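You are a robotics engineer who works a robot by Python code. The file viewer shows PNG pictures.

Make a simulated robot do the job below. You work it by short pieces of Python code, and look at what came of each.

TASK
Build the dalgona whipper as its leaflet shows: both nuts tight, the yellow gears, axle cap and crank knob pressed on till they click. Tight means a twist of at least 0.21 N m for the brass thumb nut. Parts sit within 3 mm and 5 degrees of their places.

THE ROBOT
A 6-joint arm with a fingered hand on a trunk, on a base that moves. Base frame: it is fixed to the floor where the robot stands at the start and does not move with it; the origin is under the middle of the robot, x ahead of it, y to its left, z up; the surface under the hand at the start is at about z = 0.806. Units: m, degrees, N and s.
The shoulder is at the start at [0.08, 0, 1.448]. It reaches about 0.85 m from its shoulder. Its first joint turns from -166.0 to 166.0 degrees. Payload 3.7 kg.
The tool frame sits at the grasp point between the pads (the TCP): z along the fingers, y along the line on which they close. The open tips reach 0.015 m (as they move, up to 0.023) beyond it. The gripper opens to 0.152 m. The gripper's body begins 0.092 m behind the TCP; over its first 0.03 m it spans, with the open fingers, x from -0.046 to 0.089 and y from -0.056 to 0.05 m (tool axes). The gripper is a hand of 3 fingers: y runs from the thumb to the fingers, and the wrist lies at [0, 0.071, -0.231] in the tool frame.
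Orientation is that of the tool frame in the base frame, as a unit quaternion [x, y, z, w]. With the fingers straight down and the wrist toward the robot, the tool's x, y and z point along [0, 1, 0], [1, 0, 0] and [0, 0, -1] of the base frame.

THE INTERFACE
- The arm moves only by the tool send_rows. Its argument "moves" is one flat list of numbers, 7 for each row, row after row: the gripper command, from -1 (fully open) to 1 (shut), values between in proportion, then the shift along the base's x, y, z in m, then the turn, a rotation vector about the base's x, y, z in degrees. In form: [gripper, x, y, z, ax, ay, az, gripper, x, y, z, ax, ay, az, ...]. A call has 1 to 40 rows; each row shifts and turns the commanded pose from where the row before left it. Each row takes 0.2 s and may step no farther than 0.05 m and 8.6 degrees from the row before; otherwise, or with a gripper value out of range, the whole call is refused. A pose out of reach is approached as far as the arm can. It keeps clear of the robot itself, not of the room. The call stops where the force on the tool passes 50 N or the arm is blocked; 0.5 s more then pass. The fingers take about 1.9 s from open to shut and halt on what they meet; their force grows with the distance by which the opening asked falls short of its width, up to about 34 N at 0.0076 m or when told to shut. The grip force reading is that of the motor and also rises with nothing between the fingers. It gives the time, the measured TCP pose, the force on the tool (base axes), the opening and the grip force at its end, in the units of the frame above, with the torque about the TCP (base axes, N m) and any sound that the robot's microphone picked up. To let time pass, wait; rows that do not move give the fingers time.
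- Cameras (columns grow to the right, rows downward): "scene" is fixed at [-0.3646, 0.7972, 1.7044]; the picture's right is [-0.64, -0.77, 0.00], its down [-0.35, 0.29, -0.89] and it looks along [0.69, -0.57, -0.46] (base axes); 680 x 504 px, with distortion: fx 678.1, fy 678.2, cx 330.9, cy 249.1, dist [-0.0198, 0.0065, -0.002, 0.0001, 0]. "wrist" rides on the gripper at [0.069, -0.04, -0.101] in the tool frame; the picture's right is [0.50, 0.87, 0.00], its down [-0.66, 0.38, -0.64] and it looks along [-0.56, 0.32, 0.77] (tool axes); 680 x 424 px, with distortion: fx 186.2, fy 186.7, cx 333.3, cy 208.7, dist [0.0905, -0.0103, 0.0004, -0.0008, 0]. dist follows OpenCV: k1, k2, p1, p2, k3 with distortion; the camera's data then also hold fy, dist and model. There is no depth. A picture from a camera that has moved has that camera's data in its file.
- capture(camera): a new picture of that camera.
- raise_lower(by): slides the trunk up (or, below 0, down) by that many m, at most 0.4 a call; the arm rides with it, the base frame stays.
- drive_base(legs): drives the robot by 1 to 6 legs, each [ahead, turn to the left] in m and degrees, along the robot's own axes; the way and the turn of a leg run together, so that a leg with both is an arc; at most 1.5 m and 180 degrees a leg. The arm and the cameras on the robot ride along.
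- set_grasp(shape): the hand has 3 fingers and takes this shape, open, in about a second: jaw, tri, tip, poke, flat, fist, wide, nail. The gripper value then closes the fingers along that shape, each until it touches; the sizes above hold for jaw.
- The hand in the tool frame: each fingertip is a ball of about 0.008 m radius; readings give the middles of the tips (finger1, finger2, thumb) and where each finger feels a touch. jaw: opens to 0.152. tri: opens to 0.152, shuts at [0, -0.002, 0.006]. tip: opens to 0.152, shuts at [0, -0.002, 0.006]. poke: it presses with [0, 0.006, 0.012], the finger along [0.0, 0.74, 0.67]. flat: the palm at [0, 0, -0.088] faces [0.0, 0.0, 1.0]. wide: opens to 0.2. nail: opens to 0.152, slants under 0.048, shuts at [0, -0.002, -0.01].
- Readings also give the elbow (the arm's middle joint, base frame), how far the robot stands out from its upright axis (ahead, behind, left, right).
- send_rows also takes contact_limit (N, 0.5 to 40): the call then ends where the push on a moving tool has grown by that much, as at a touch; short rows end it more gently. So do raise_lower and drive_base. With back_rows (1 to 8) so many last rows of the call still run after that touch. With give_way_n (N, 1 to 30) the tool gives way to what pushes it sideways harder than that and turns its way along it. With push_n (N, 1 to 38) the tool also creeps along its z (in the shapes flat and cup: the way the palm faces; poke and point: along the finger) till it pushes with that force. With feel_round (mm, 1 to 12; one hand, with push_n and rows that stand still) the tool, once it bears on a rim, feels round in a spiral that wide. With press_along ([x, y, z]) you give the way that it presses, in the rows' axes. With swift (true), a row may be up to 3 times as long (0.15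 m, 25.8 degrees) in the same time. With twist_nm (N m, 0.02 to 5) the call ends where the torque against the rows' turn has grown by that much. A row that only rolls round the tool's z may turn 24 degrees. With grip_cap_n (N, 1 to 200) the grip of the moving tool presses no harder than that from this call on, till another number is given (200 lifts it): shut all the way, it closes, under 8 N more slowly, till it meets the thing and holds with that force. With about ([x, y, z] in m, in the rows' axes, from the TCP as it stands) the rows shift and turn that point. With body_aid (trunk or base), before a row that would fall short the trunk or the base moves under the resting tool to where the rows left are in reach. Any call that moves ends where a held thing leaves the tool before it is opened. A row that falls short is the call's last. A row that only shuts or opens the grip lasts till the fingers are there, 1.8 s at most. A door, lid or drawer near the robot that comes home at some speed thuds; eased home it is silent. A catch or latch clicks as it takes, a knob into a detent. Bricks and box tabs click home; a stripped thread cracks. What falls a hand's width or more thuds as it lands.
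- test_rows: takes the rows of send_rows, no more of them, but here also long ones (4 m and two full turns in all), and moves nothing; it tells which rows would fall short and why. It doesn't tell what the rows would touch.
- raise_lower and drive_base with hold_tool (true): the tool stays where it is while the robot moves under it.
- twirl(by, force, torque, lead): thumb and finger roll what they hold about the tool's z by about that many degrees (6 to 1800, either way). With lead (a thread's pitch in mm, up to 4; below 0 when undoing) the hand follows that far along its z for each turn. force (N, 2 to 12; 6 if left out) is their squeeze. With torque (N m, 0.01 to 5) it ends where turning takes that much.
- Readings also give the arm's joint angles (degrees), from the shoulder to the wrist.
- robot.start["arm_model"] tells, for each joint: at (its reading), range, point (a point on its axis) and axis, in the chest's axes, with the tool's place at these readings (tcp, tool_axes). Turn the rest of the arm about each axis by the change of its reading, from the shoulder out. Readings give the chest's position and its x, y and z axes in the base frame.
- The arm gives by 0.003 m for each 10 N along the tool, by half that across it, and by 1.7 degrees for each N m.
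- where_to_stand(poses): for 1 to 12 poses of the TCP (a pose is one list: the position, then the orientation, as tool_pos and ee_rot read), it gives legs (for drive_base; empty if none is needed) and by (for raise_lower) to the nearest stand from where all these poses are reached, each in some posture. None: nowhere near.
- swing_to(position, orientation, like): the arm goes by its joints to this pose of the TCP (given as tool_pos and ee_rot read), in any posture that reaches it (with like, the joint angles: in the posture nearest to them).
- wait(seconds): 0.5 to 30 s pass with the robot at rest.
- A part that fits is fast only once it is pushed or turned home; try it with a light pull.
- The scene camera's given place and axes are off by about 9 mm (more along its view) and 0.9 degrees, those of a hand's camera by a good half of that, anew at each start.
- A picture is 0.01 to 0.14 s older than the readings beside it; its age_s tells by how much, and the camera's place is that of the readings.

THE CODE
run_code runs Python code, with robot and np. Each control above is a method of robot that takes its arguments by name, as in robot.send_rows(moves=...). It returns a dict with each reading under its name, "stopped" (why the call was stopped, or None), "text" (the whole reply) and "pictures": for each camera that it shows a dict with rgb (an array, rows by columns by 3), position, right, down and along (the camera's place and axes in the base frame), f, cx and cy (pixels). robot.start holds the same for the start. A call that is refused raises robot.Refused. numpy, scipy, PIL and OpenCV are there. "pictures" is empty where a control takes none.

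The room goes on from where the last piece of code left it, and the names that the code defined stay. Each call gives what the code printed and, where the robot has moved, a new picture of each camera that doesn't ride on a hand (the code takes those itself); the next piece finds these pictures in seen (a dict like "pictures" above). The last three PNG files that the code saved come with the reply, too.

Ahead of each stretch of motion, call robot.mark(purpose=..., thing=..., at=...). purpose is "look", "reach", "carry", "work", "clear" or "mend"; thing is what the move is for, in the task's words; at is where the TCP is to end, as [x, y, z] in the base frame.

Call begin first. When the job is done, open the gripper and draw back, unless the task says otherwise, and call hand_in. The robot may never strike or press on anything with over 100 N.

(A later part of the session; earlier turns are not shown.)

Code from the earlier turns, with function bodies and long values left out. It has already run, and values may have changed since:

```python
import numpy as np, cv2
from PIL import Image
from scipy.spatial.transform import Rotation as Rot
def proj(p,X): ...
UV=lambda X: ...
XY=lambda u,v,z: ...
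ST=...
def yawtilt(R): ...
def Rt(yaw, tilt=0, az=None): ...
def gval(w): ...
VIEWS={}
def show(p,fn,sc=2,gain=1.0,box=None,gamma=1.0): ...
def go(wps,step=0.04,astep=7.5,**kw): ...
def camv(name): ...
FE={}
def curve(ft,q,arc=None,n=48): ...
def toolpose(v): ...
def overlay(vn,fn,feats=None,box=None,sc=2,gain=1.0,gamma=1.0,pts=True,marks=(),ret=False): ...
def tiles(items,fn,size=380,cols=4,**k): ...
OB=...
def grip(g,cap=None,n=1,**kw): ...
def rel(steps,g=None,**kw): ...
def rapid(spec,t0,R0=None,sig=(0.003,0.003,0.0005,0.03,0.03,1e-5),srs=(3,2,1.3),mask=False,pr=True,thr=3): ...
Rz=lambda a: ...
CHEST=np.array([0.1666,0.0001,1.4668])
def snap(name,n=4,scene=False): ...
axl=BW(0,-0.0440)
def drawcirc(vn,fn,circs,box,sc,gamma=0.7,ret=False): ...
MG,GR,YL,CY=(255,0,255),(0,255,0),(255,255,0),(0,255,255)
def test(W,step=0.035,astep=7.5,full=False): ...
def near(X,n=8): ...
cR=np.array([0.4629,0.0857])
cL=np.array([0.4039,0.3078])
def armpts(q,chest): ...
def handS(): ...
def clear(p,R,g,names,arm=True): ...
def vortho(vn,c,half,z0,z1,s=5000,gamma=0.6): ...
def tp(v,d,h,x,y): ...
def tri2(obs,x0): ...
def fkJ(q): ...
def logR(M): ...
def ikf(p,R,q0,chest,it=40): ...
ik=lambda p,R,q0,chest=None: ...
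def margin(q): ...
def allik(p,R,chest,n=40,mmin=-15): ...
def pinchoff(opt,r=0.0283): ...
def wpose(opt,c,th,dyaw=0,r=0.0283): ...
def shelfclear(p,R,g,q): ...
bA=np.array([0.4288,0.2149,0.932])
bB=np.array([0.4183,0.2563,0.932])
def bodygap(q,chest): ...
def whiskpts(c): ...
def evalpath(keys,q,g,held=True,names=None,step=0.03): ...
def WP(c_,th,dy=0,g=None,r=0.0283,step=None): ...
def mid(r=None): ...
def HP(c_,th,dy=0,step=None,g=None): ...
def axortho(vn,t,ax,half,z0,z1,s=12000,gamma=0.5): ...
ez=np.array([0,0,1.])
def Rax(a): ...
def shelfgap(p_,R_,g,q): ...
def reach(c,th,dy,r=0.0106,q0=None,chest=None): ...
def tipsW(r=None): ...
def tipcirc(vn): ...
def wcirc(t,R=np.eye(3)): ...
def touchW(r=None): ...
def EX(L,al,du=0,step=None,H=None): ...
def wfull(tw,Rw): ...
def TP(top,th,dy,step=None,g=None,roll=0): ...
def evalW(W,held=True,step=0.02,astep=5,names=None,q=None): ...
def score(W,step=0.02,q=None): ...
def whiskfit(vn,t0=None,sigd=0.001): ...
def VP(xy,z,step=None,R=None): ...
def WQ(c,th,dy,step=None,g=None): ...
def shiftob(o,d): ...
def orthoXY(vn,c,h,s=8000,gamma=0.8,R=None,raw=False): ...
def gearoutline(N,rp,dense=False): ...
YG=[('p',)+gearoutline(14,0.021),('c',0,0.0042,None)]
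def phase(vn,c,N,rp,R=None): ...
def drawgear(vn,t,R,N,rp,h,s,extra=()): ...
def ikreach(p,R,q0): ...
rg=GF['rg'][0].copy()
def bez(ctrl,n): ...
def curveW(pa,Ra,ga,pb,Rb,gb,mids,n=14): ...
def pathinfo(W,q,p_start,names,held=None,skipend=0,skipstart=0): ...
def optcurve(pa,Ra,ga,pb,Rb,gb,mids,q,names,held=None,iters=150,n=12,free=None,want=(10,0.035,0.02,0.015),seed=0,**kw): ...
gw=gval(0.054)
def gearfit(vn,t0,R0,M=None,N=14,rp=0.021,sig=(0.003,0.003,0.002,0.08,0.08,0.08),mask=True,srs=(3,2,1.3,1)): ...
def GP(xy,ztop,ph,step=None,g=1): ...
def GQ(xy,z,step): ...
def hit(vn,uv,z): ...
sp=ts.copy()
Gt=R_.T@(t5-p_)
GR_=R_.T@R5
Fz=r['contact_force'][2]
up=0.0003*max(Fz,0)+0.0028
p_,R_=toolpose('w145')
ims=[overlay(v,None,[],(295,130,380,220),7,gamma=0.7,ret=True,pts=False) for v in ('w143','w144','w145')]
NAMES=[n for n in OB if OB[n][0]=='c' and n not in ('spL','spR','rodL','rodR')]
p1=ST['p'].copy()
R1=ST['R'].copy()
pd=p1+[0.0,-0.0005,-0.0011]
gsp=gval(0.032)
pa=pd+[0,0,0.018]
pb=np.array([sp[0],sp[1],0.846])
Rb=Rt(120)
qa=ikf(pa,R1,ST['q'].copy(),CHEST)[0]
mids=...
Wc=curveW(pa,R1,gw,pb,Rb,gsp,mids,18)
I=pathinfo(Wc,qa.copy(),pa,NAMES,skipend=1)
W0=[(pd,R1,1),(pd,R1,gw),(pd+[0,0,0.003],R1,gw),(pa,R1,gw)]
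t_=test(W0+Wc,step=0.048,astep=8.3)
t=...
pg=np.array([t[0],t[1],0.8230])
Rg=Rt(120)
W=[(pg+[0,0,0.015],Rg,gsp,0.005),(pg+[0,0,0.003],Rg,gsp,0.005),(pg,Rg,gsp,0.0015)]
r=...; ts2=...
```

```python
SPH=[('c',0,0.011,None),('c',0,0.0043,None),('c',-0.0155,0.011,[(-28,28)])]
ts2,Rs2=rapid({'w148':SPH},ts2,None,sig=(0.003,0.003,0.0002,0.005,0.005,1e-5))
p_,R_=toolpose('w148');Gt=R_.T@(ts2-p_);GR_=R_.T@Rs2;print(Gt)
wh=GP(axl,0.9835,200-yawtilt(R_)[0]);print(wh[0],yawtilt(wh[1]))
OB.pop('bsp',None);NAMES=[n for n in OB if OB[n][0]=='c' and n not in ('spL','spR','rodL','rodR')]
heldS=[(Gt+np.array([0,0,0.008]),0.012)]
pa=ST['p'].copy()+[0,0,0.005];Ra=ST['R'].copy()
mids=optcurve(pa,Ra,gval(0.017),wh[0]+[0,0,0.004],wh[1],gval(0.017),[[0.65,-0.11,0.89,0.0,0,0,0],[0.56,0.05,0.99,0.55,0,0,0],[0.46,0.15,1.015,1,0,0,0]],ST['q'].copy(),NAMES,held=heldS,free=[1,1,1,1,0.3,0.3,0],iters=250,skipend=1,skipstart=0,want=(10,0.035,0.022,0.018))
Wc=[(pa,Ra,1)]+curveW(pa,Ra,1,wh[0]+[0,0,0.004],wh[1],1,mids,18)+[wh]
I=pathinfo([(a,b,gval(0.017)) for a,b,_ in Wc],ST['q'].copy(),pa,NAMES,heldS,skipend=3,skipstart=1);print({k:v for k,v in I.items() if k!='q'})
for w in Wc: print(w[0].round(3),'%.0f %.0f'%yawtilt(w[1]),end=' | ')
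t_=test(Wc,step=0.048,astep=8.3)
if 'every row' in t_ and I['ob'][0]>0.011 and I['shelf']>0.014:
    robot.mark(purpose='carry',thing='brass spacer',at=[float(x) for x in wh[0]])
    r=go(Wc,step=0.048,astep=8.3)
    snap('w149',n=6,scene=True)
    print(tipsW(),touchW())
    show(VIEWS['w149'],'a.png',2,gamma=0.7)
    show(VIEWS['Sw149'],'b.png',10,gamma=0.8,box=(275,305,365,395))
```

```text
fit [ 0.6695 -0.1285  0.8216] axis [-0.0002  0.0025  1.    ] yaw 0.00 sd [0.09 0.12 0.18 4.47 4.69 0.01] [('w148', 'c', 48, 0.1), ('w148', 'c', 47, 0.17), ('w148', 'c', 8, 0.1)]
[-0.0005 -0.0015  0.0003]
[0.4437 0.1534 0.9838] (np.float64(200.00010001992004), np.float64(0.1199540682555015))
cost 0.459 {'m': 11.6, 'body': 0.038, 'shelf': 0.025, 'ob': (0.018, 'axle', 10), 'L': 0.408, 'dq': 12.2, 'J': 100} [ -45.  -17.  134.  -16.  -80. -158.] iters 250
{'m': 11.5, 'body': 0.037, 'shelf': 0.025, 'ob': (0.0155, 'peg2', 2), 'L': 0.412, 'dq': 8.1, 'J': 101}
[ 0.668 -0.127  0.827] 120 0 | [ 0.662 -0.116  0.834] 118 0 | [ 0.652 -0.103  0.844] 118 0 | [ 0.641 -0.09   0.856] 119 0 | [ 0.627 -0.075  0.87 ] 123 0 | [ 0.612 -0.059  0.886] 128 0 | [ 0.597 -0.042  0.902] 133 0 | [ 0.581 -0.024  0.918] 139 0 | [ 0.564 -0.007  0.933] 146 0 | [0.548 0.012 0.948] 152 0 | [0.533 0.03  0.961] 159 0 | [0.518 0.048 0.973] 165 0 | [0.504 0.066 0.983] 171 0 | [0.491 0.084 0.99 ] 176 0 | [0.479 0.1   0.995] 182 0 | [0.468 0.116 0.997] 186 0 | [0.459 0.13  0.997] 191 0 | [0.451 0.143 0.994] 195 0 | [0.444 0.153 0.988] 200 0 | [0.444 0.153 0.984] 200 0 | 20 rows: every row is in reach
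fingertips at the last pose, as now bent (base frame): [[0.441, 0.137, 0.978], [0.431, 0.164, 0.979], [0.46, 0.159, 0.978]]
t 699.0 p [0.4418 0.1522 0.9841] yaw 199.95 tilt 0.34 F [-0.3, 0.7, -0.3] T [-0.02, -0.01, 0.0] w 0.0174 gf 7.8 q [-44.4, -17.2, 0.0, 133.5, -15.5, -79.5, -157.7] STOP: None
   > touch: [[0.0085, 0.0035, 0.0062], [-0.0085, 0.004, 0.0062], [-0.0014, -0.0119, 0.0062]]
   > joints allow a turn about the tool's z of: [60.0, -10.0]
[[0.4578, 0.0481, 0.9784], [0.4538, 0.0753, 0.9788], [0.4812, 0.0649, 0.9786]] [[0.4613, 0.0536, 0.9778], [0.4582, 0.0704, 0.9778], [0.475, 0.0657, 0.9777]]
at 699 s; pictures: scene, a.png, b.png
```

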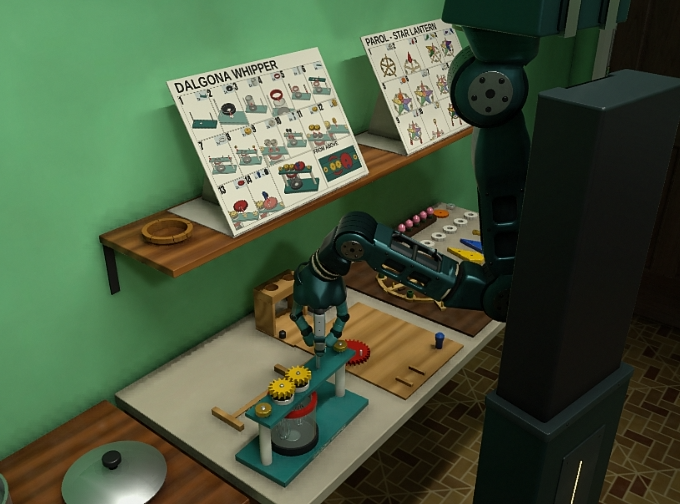

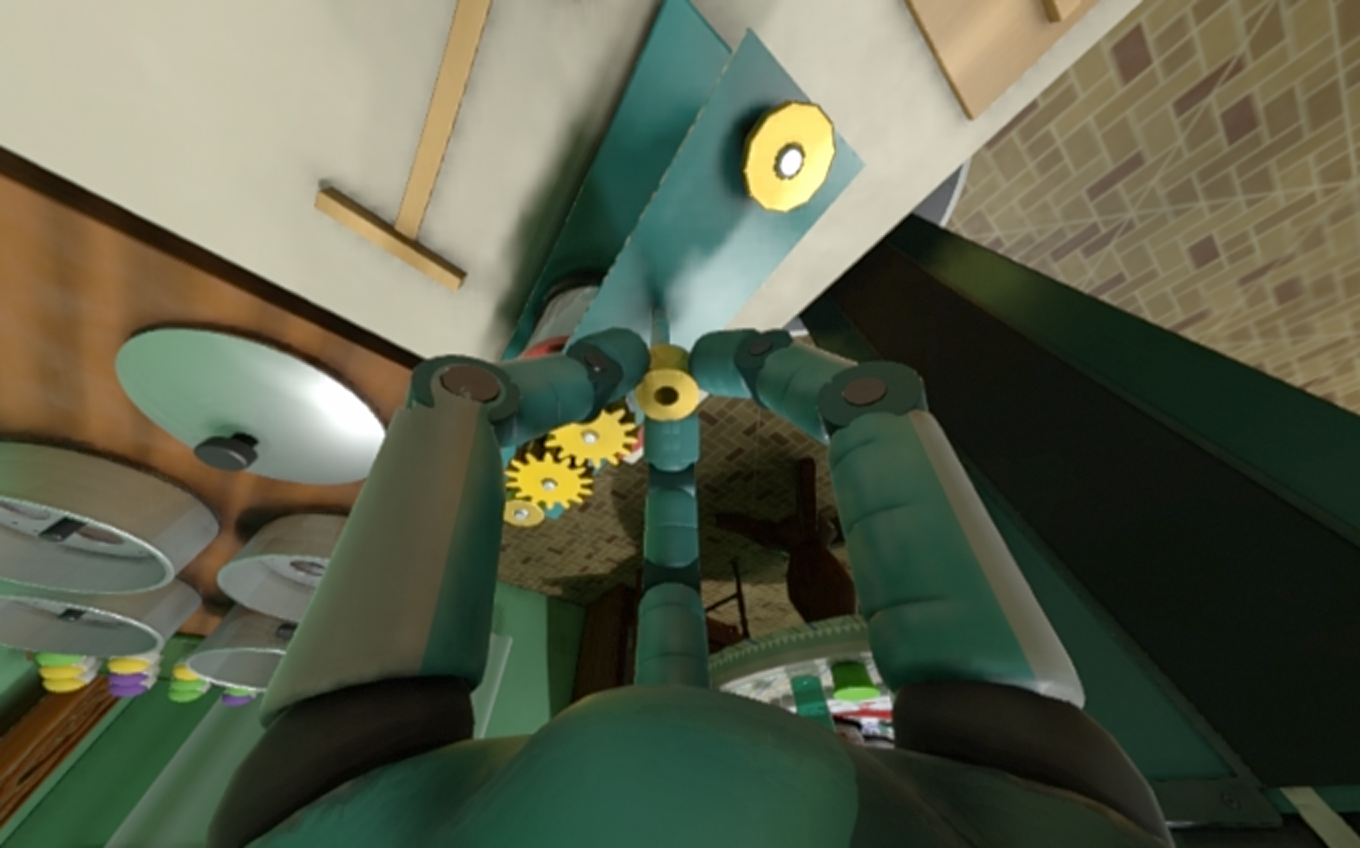

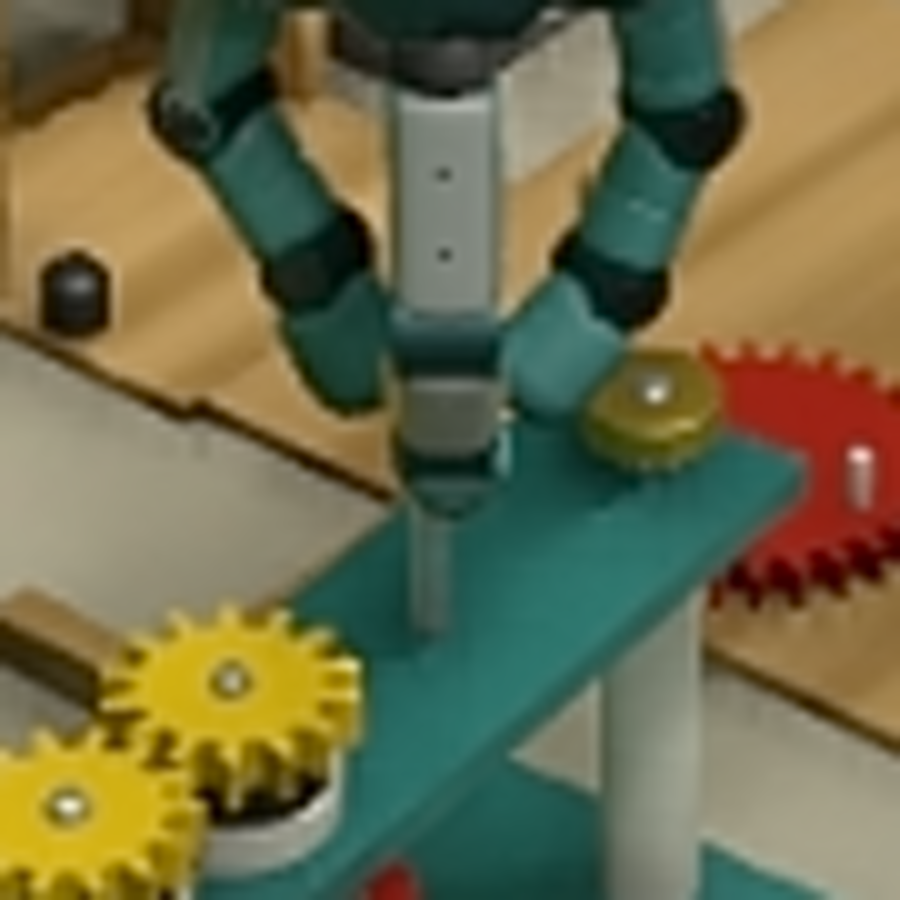

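```python
print(FE['bF'],FE['bB'],FE['bR'])
A0=np.array([axl[0],axl[1],0.924])
def lineprim(f,a=-0.9,b=0.9):
    P=curve(FE[f],camv('w149'),None,40)[0];i,j=int((a+1)/2*39),int((b+1)/2*39);return ('l',P[i]-A0,P[j]-A0)
for f in ('bF','bB','bR'): print(f,lineprim(f,-1,1))
def gprim(c,ph,N=14,rp=0.021):
    P,T=gearoutline(N,rp);return ('p',P@Rz(ph).T+np.array(c)-A0,T@Rz(ph).T)
ASM=[lineprim('bF'),lineprim('bB'),lineprim('bR'),('c',np.array([cR[0],cR[1],0.939])-A0,0.0136,None)]
for vn in ('w134','w135','w136','w138','w149'):
    ta,Ra_=rapid({vn:ASM[:2]+[('c',np.array([cL[0],cL[1],0.939])-A0,0.0136,None),('c',np.array([bA[0],bA[1],0.924])-A0,0.0205,[(-50,50)])] if vn not in ('w149',) else ASM+[gprim([0.4291,0.2143,0.950],14.5)]},A0,None,sig=(0.002,0.002,0.001,0.003,0.003,0.003),mask=True,pr=False)
    if vn!='w149':
        tx,_=rapid({vn:[('c',0.038,0.0027,None),('s',0.004,0.034,0.004)]},ta,None,sig=(0.002,0.002,0.0003,1e-4,1e-4,1e-5),pr=False);print(vn,'asm',ta-A0,'axle rel',tx-ta)
    else: print(vn,'asm',ta-A0,Rot.from_matrix(Ra_).as_rotvec())
tx,_=rapid({'w149':[('s',0.002,0.016,0.004),('c',0,0.004,[(-60,60)])]},ta,None,sig=(0.001,0.001,0.0001,1e-4,1e-4,1e-5));print('axle rel',tx-ta)
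p_,R_=toolpose('w149')
ts3,Rs3=rapid({'w149':SPH},p_+R_@Gt,R_@GR_,sig=(0.002,0.002,0.0005,0.02,0.02,1e-5));print('in tool',R_.T@(ts3-p_),'bottom',ts3-0.0155*Rs3[:,2])
cs=[(ta,0.004,GR),(ta+[0,0,0.019],0.004,GR),(ta+[0,0,0.038],0.003,GR),(ts3,0.011,MG,Rs3),(ts3,0.0043,MG,Rs3),(ts3-0.0155*Rs3[:,2],0.011,CY,Rs3),(ts3-0.0155*Rs3[:,2],0.0043,CY,Rs3)]
drawcirc('w149','a.png',cs,(295,135,375,225),11,gamma=0.7)
```

```text
{'type': 'hline', 'par': array([0.4065, 0.1897, 0.924 , 1.8305, 0.254 ])} {'type': 'hline', 'par': array([0.4607, 0.2041, 0.924 , 1.8305, 0.254 ])} {'type': 'hline', 'par': array([0.4669, 0.0714, 0.924 , 0.2597, 0.052 ])}
bF ('l', array([-0.0058, -0.0874,  0.    ]), array([-0.0694,  0.1519,  0.    ]))
bB ('l', array([ 0.0484, -0.073 ,  0.    ]), array([-0.0152,  0.1663,  0.    ]))
bR ('l', array([-0.0031, -0.0896,  0.    ]), array([ 0.0459, -0.0766,  0.    ]))
w134 asm [ 0.0003  0.0005 -0.0006] axle rel [-0.0003 -0.0004 -0.0001]
w135 asm [0.0009 0.0008 0.0001] axle rel [-0.0004 -0.0004 -0.0001]
w136 asm [ 0.001   0.0012 -0.0008] axle rel [-0.0001 -0.0005 -0.0001]
w138 asm [ 0.0008  0.0009 -0.0004] axle rel [-0.0002 -0.0003 -0.    ]
w149 asm [ 0.0006  0.0007 -0.    ] [ 0.0036 -0.0013  0.0018]
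fit [0.4449 0.1557 0.924 ] axis [-0.  0.  1.] yaw -0.00 sd [0.12 0.12 0.1  0.1  0.1  0.01] [('w149', 's', 24, 0.1), ('w149', 'c', 16, 0.55)]
axle rel [-0.0006  0.0006  0.    ]
fit [0.4433 0.1538 0.9839] axis [-0.0155  0.0158  0.9998] yaw 79.48 sd [ 0.19  0.16  0.34 11.37 11.18  0.01] [('w149', 'c', 47, 0.23), ('w149', 'c', 48, 0.13), ('w149', 'c', 8, 0.08)]
in tool [-0.0008 -0.0015  0.0001] bottom [0.4435 0.1535 0.9684]
at 699 s; pictures: a.png
```

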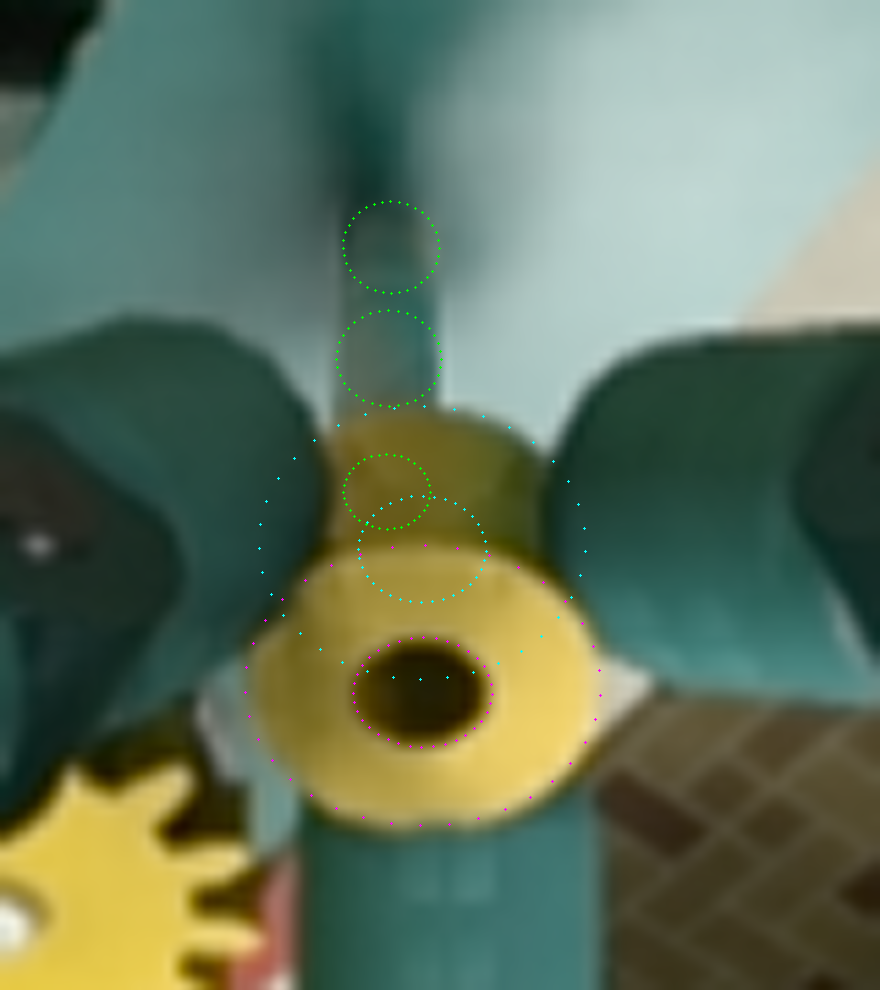

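```python
p_,R_=toolpose('w149');ST['p'],ST['R']=p_.copy(),R_.copy()
Gt=R_.T@(ts3-p_)
Rl=Rax(Rs3[:,2]*0.45+np.array([0,0,0.55])).T@R_
tX=(0.4452,0.1550)
W=[GQ(tX,0.981,0.002),GQ(tX,0.972,0.0015),GQ(tX,0.944,0.004),GQ(tX,0.9385,0.0015)]
t_=test(W,astep=2)
robot.mark(purpose='carry',thing='brass spacer',at=[float(x) for x in W[-1][0]])
r=go(W,contact_limit=3)
snap('w150',n=5,scene=True)
print(tipsW(),touchW(),'spacer top',ST['p']+ST['R']@Gt)
show(VIEWS['w150'],'a.png',5,gamma=0.7,box=(230,110,440,280))
```

```text
19 rows: every row is in reach
fingertips at the last pose, as now bent (base frame): [[0.442, 0.139, 0.933], [0.433, 0.165, 0.933], [0.462, 0.161, 0.933]]
t 703.3 p [0.4434 0.1546 0.9395] yaw 199.95 tilt 0.80 F [-0.4, 0.4, 0.0] T [-0.02, 0.0, -0.02] w 0.0175 gf 8.5 q [-43.7, -18.6, 0.0, 124.5, -15.4, -69.4, -155.3] STOP: None
   > touch: [[0.0082, 0.0028, 0.0052], [-0.009, 0.004, 0.0051], [-0.0001, -0.0117, 0.0047]]
   > joints allow a turn about the tool's z of: [70.0, -10.0]
[[0.4611, 0.051, 0.9334], [0.4575, 0.0754, 0.9337], [0.482, 0.0668, 0.9342]] [[0.4644, 0.0556, 0.9339], [0.4607, 0.0724, 0.9342], [0.4775, 0.066, 0.9344]] spacer top [0.4454 0.1558 0.9391]
at 703 s; pictures: scene, a.png
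```

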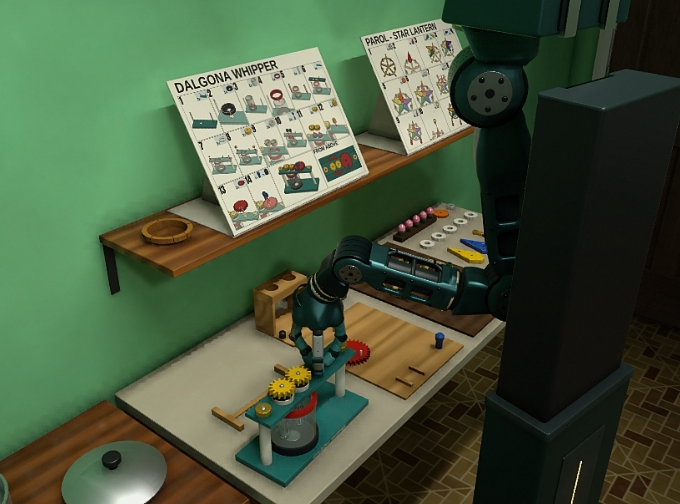

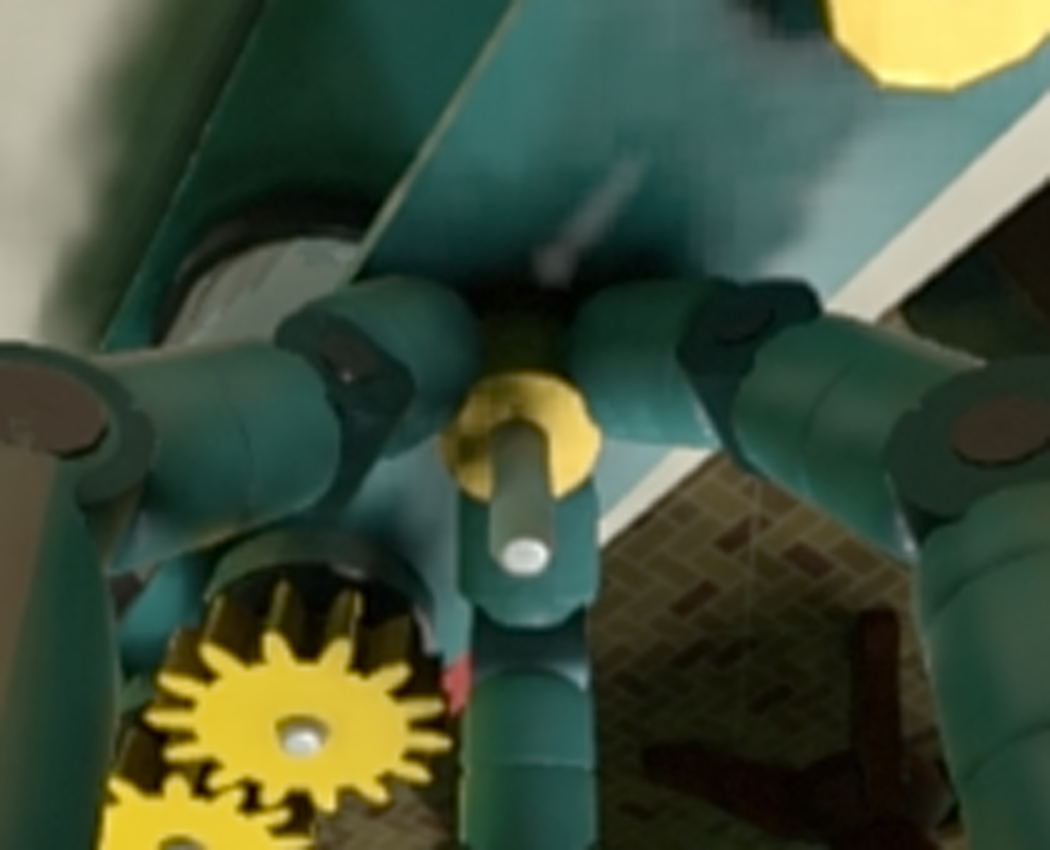

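```python
q0=np.array(VIEWS['w149']['q'],float)
def mg(p,ps,chest,q0=q0,start=200):
    q=q0.copy()
    for a in np.linspace(start,ps,6): q,e=ikf(np.array(p),Rt(a),q,chest)
    return (margin(q) if e<0.05 else -99),q
for dx,dy,dz in ((0,0,0),(0,0,0.012),(-0.04,0,0),(-0.06,0,0),(-0.08,0,0),(-0.10,0,0),(-0.13,0,0),(-0.011,0.04,0)):
    ch=np.array(CHEST)+[dx,dy,dz]
    print(dx,dy,dz,[(ps,[round(float(mg((axl[0],axl[1],z),ps,ch)[0]),1) for z in (0.956,0.985)]) for ps in (115,120,125,130)])
# the leaflet in the pictures that show it best
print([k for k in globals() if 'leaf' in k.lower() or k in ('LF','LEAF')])
import os;print(sorted(f for f in os.listdir('.') if f.endswith('.png'))[:80])
```

```text
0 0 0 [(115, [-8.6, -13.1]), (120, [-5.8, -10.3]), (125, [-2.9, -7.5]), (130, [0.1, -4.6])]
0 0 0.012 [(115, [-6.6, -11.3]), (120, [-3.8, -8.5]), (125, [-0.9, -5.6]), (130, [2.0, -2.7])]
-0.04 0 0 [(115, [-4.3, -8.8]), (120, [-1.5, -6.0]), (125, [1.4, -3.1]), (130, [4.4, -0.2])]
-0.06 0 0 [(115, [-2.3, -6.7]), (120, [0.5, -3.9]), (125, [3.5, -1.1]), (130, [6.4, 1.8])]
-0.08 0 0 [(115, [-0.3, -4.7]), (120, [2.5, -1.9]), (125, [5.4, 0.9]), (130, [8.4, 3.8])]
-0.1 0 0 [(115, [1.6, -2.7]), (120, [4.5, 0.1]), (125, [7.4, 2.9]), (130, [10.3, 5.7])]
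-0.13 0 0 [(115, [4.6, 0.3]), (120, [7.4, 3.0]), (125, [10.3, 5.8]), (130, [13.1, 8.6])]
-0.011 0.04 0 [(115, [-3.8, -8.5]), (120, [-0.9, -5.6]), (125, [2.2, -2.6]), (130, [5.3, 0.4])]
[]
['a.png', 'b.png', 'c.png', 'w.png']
at 703 s; pictures: none, as the robot has not moved
```

```python
ks=[k for k in VIEWS if k.startswith('Sw1') and len(k)==5][-22:]
avg=np.median(np.stack([VIEWS[k]['rgb'].astype(np.float32) for k in ks]),0)
src=np.float32([[166.5,80.5],[317.5,47.5],[368.5,173.5],[234.5,236.5]]);dst=np.float32([[0,0],[1400,0],[1400,1200],[0,1200]])
Hm=cv2.getPerspectiveTransform(src,dst);im=cv2.warpPerspective(avg,Hm,(1400,1200),flags=cv2.INTER_CUBIC)
Image.fromarray(np.clip(im,0,255).astype(np.uint8)[450:]).save('a.png')
vs=near(XY(0.66,0.03,1.17),10);print(vs)
tiles([(v,XY(0.66,0.03,1.17),0.12,[]) for v in vs[:8]],'b.png',size=340)
```

```text
['w115', 'w103', 'w104', 'w105', 'w125', 'w116', 'w128', 'w126', 'w117', 'w119']
at 703 s; pictures: a.png, b.png
```

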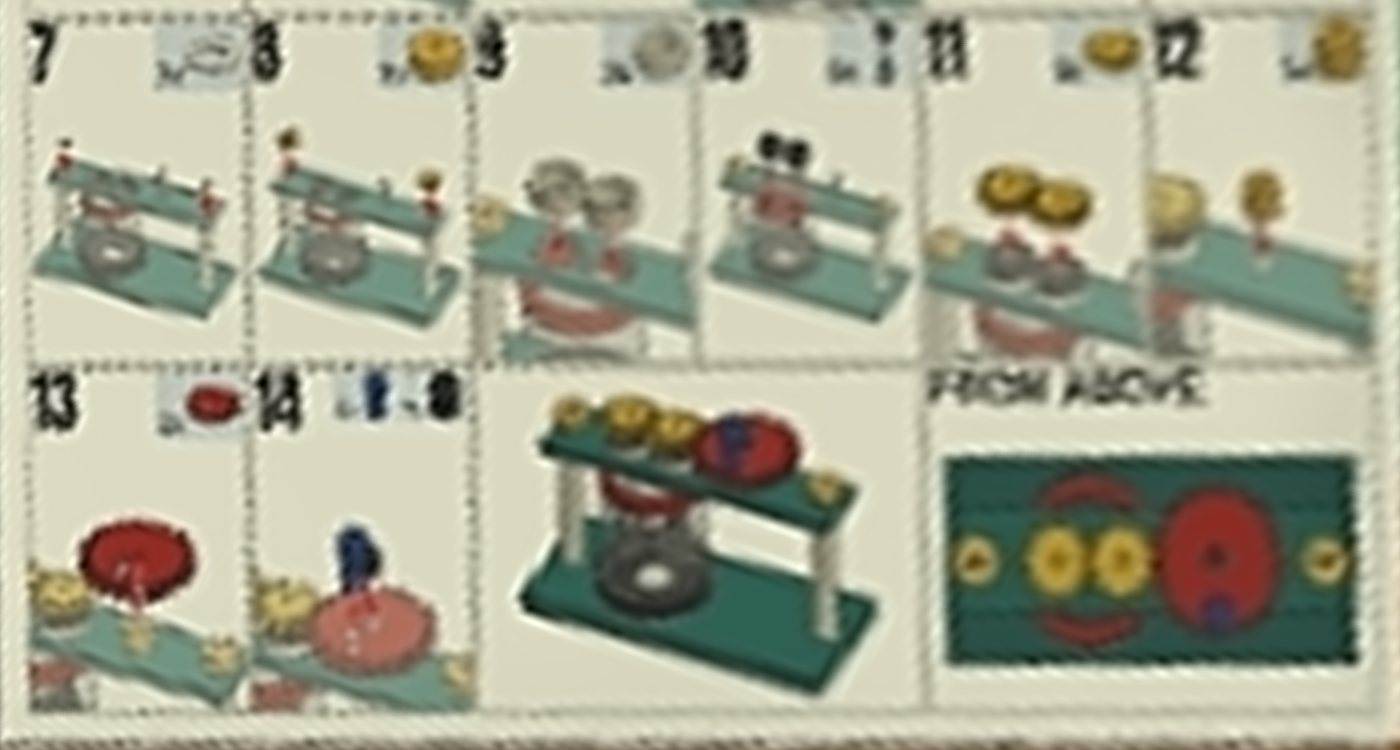

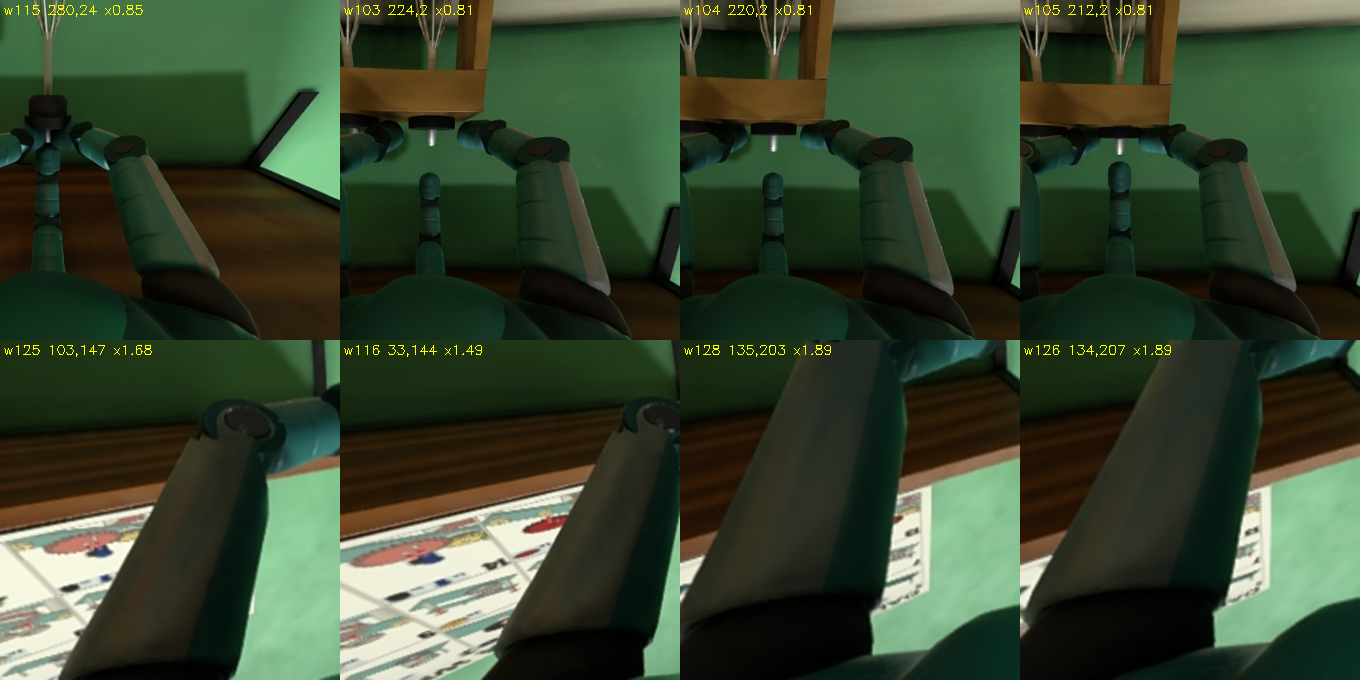

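```python
cp=np.array([0.712,0.047,0.815]);vs=near(cp,24);print(vs)
tiles([(v,cp,0.022,[]) for v in vs[:16]],'a.png',size=270,gamma=0.7)
kn=np.array([0.4516,-0.1986,0.825]);vs=near(kn,12);print(vs)
tiles([(v,kn,0.03,[]) for v in vs[:8]],'b.png',size=300,gamma=0.7)
print({k:OB[k] for k in ('rackTop','rackL','rackR','rackF','cap','knob','scrap')})
```

```text
['w113', 'w97', 'w98', 'w96', 'w10', 'w22', 'w21', 'w29', 'w28', 'w148', 'w147', 'w140', 'w141', 'w139', 'w75', 'w55', 'w58', 'w78', 'w54', 'w61', 'w50', 'w57', 'w130', 'w56']
['w45', 'w46', 'w66', 'w65', 'w92', 'w44', 'w47', 'w81', 'w91', 'w80', 'w0', 'w56']
{'rackTop': ('B', 0.725, 0.786, -0.204, -0.084, 0.891, 0.912), 'rackL': ('b', 0.725, 0.786, -0.092, -0.084, 0.912), 'rackR': ('b', 0.725, 0.786, -0.204, -0.196, 0.912), 'rackF': ('b', 0.664, 0.783, -0.202, -0.082, 0.805), 'cap': ('c', 0.7126, 0.046, 0.0075, 0.821), 'knob': ('c', np.float64(0.45160657527902637), np.float64(-0.19860762371873686), 0.0095, 0.843), 'scrap': ('b', 0.69, 0.81, -0.33, -0.215, 0.83)}
at 703 s; pictures: a.png, b.png
```

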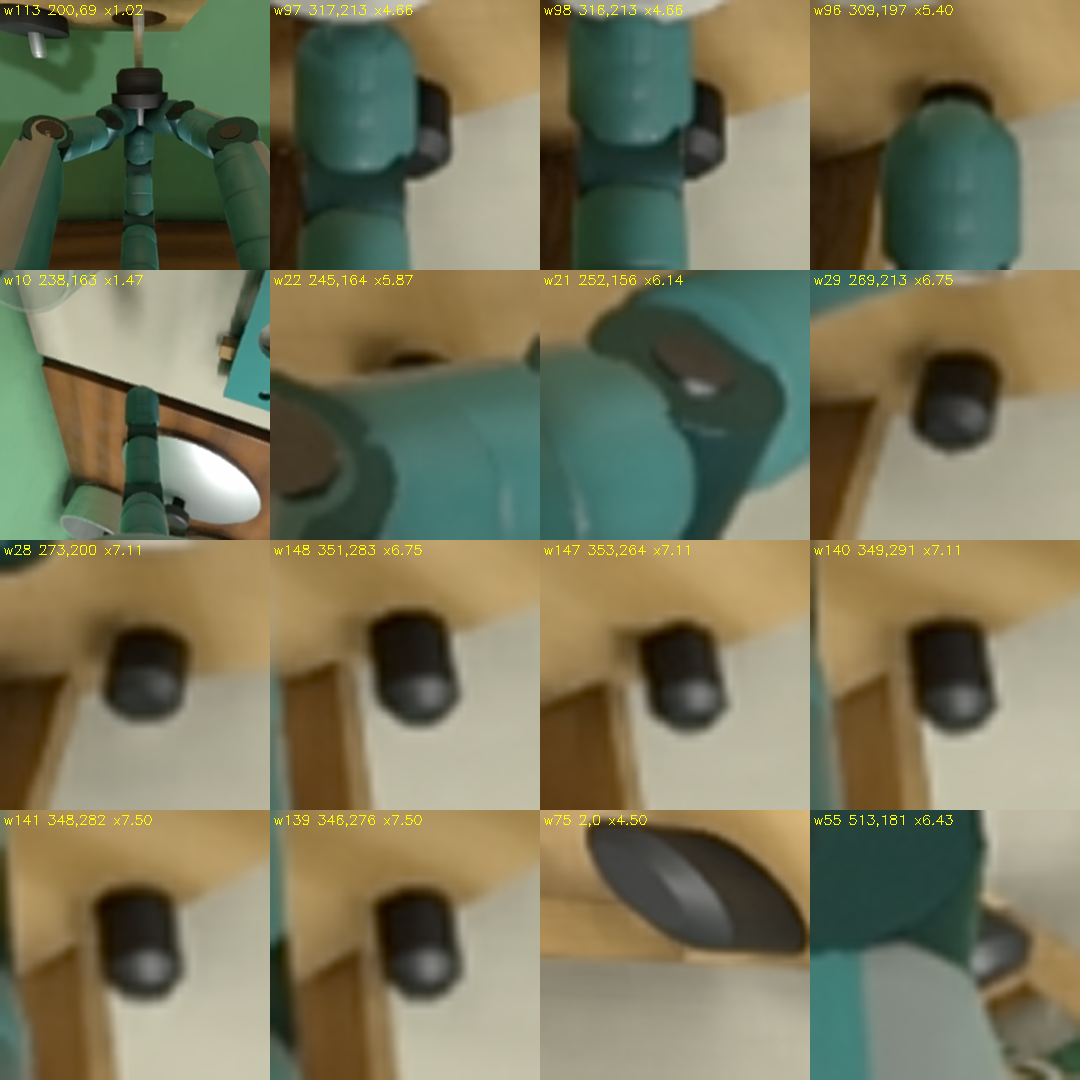

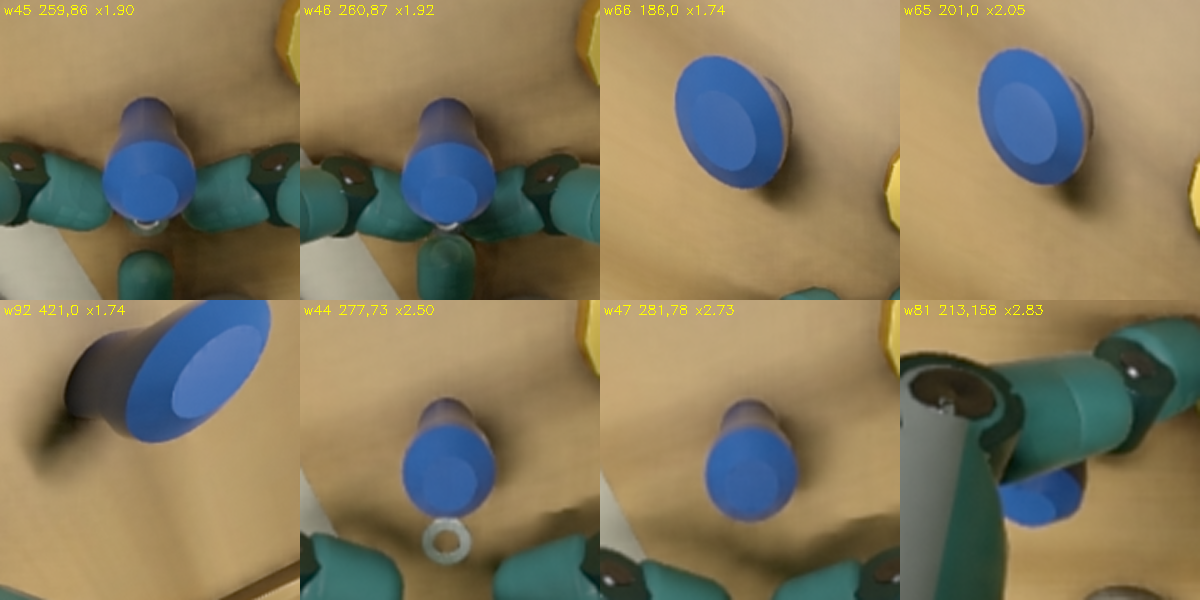

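```python
cpm=[('s',0.002,0.010,0.0075),('c',0,0.0075,[(-70,70)])]
for rr in (0.007,0.0075,0.008):
    M=[('s',0.002,0.010,rr),('c',0,rr,[(-70,70)])]
    print(rr,end=' ');tc,_=rapid({v:M for v in ('w29','w28','w148','w147','w140','w139','Sw149')},np.array([0.7126,0.046,0.805]),None,sig=(0.003,0.003,0.001,1e-4,1e-4,1e-5),srs=(2,1.5,1.2))
ims=[axortho(v,tc,ez,0.012,-0.005,0.024,s=12000,gamma=0.5) for v in ('w148','w140','w147','w29','Sw149')]
ims2=[axortho(v,np.array([0.4516,-0.1986,0.806]),ez,0.012,-0.005,0.046,s=12000,gamma=0.7) for v in ('w45','w92','w91','w56','Sw149')]
Image.fromarray(np.vstack([np.hstack(ims),np.hstack(ims2)])).save('a.png')
print(UV(tc))
pinM=[('s',0.002,0.012,0.003)]
tp,_=rapid({v:pinM for v in ('w147','w131','w133','w130','w55','w58')},np.array([0.5348,-0.0338,0.816]),None,sig=(0.003,0.003,0.0001,1e-4,1e-4,1e-5))
print(tp-rg,np.linalg.norm((tp-rg)[:2]),np.degrees(np.arctan2(*(tp-rg)[[1,0]]))%360)
ims=[axortho(v,tp,ez,0.008,-0.004,0.022,s=14000,gamma=0.7) for v in ('w147','w131','w130','w55','w148','Sw149')]
Image.fromarray(np.hstack(ims)).save('b.png')
```

```text
0.007 fit [0.7111 0.0462 0.8065] axis [0. 0. 1.] yaw 0.00 sd [0.1  0.19 0.14 0.1  0.1  0.01] [('w29', 's', 24, 0.66), ('w29', 'c', 19, 0.11), ('w28', 's', 24, 0.62), ('w28', 'c', 19, 0.16), ('w148', 's', 24, 0.59), ('w148', 'c', 19, 0.6), ('w147', 's', 24, 0.39), ('w147', 'c', 19, 0.26), ('w140', 's', 24, 0.51), ('w140', 'c', 19, 0.17), ('w139', 's', 24, 0.52), ('w139', 'c', 19, 0.19), ('Sw149', 's', 24, 0.45), ('Sw149', 'c', 19, 0.36)]
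0.0075 fit [0.7113 0.0466 0.8066] axis [-0.  0.  1.] yaw 0.00 sd [0.08 0.17 0.13 0.1  0.1  0.01] [('w29', 's', 24, 0.32), ('w29', 'c', 19, 0.12), ('w28', 's', 24, 0.3), ('w28', 'c', 19, 0.12), ('w148', 's', 24, 0.45), ('w148', 'c', 19, 0.68), ('w147', 's', 24, 0.19), ('w147', 'c', 19, 0.29), ('w140', 's', 24, 0.24), ('w140', 'c', 19, 0.16), ('w139', 's', 24, 0.31), ('w139', 'c', 19, 0.12), ('Sw149', 's', 24, 0.23), ('Sw149', 'c', 19, 0.23)]
0.008 fit [0.7114 0.0469 0.8068] axis [-0.  0.  1.] yaw -0.00 sd [0.08 0.16 0.12 0.1  0.1  0.01] [('w29', 's', 24, 0.15), ('w29', 'c', 19, 0.11), ('w28', 's', 24, 0.06), ('w28', 'c', 19, 0.07), ('w148', 's', 24, 0.49), ('w148', 'c', 19, 0.72), ('w147', 's', 24, 0.32), ('w147', 'c', 19, 0.21), ('w140', 's', 24, 0.3), ('w140', 'c', 19, 0.11), ('w139', 's', 24, 0.26), ('w139', 'c', 19, 0.1), ('Sw149', 's', 24, 0.03), ('Sw149', 'c', 19, 0.18)]
[ 0.7067 -0.094   0.8068]
fit [ 0.533  -0.0347  0.816 ] axis [0. 0. 1.] yaw -0.00 sd [0.06 0.04 0.1  0.1  0.1  0.01] [('w147', 's', 24, 0.27), ('w131', 's', 24, 0.23), ('w133', 's', 24, 0.35), ('w130', 's', 24, 0.22), ('w55', 's', 24, 0.14), ('w58', 's', 23, 0.15)]
[-0.0274 -0.0061  0.0004] 0.02808905586413599 192.47282135882597
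at 703 s; pictures: a.png, b.png
```

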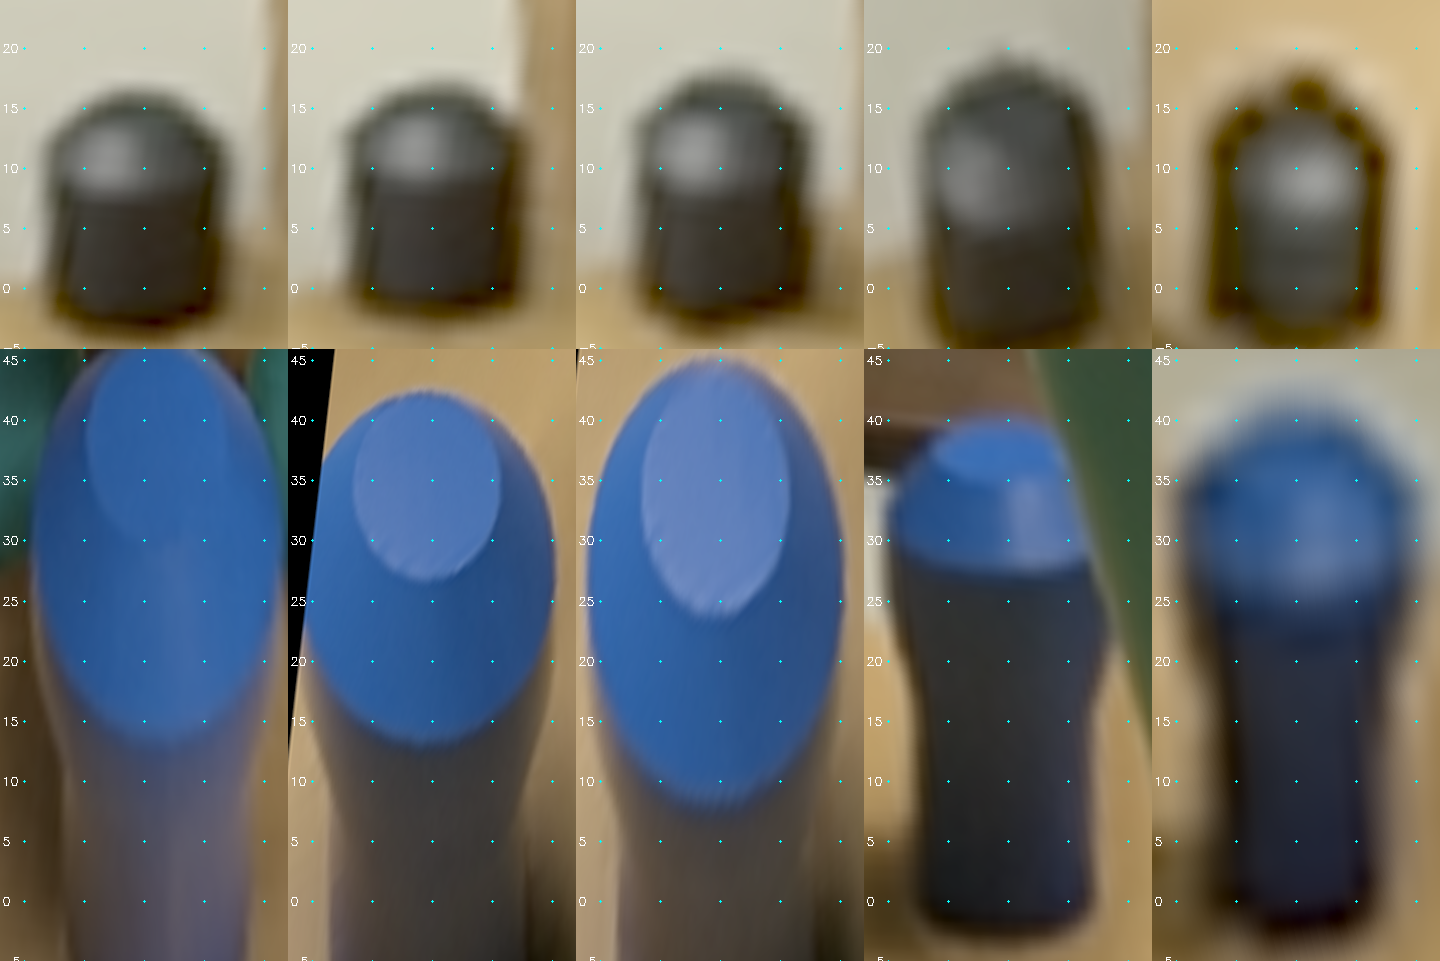

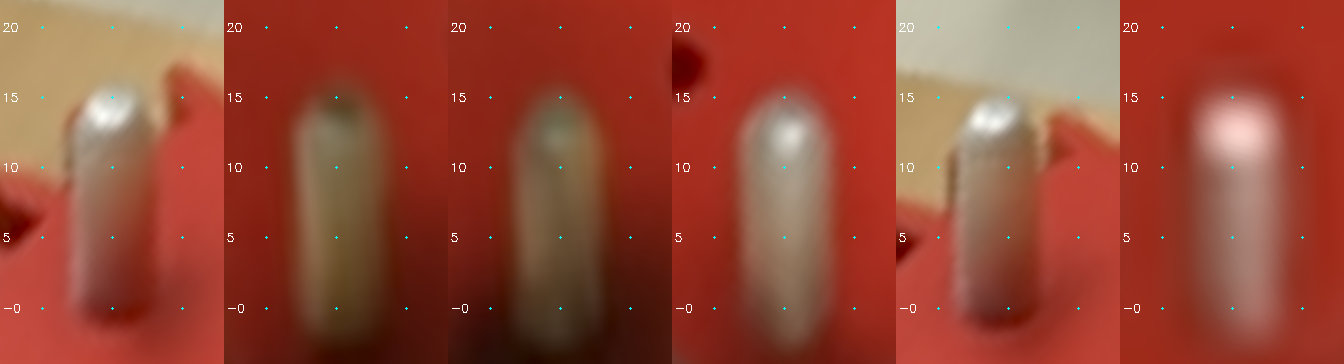

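```python
def rackedges(u0=0.725,u1=0.786,v0=-0.204,v1=-0.084,w=0.008,zt=0.912,zb=0.892,zf=0.806):
    E=[((u0,v1,zf),(u0,v1,zt)),((u0,v1-w,zf),(u0,v1-w,zb)),((u0,v1,zt),(u0,v0,zt)),((u0,v1,zb),(u0,v0,zb)),((u0,v0,zf),(u0,v0,zt)),((u0,v0+w,zf),(u0,v0+w,zb)),((u0,v1,zt),(u1,v1,zt)),((u1,v1,zt),(u1,v0,zt)),((u0,v1-w,zf),(u1,v1-w,zf)),((u0,v1-w,zf),(u0,v1,zf))]
    return [(XY(*a),XY(*b)) for a,b in E]
def drawE(vn,E,box,sc,extra=()):
    q=camv(vn);im=drawcirc(vn,None,list(extra),box,sc,gamma=0.6,ret=True)
    for a,b in E:
        for uv in proj(q,a+np.linspace(0,1,40)[:,None]*(b-a)):
            cv2.circle(im,tuple(int(round(x)) for x in (uv-box[:2]+0.5)*sc-0.5),1,(255,0,255),-1)
    return im
E=rackedges();cx=[(tc,0.0078,CY),(tc+[0,0,0.012],0.0078,CY)]
ims=[drawE('w148',E,(250,255,400,385),4.5,cx),drawE('w29',E,(200,200,350,330),4.5,cx),drawE('w109',E,(270,0,420,130),4.5,cx),drawE('Sw149',E,(245,265,320,330+0),9,cx)]
ims[3]=drawE('Sw149',E,(240,275,315,340),9,cx)
Image.fromarray(np.vstack([np.hstack(ims[:2]),np.hstack(ims[2:])])).save('a.png')
```

```text
at 703 s; pictures: a.png
```

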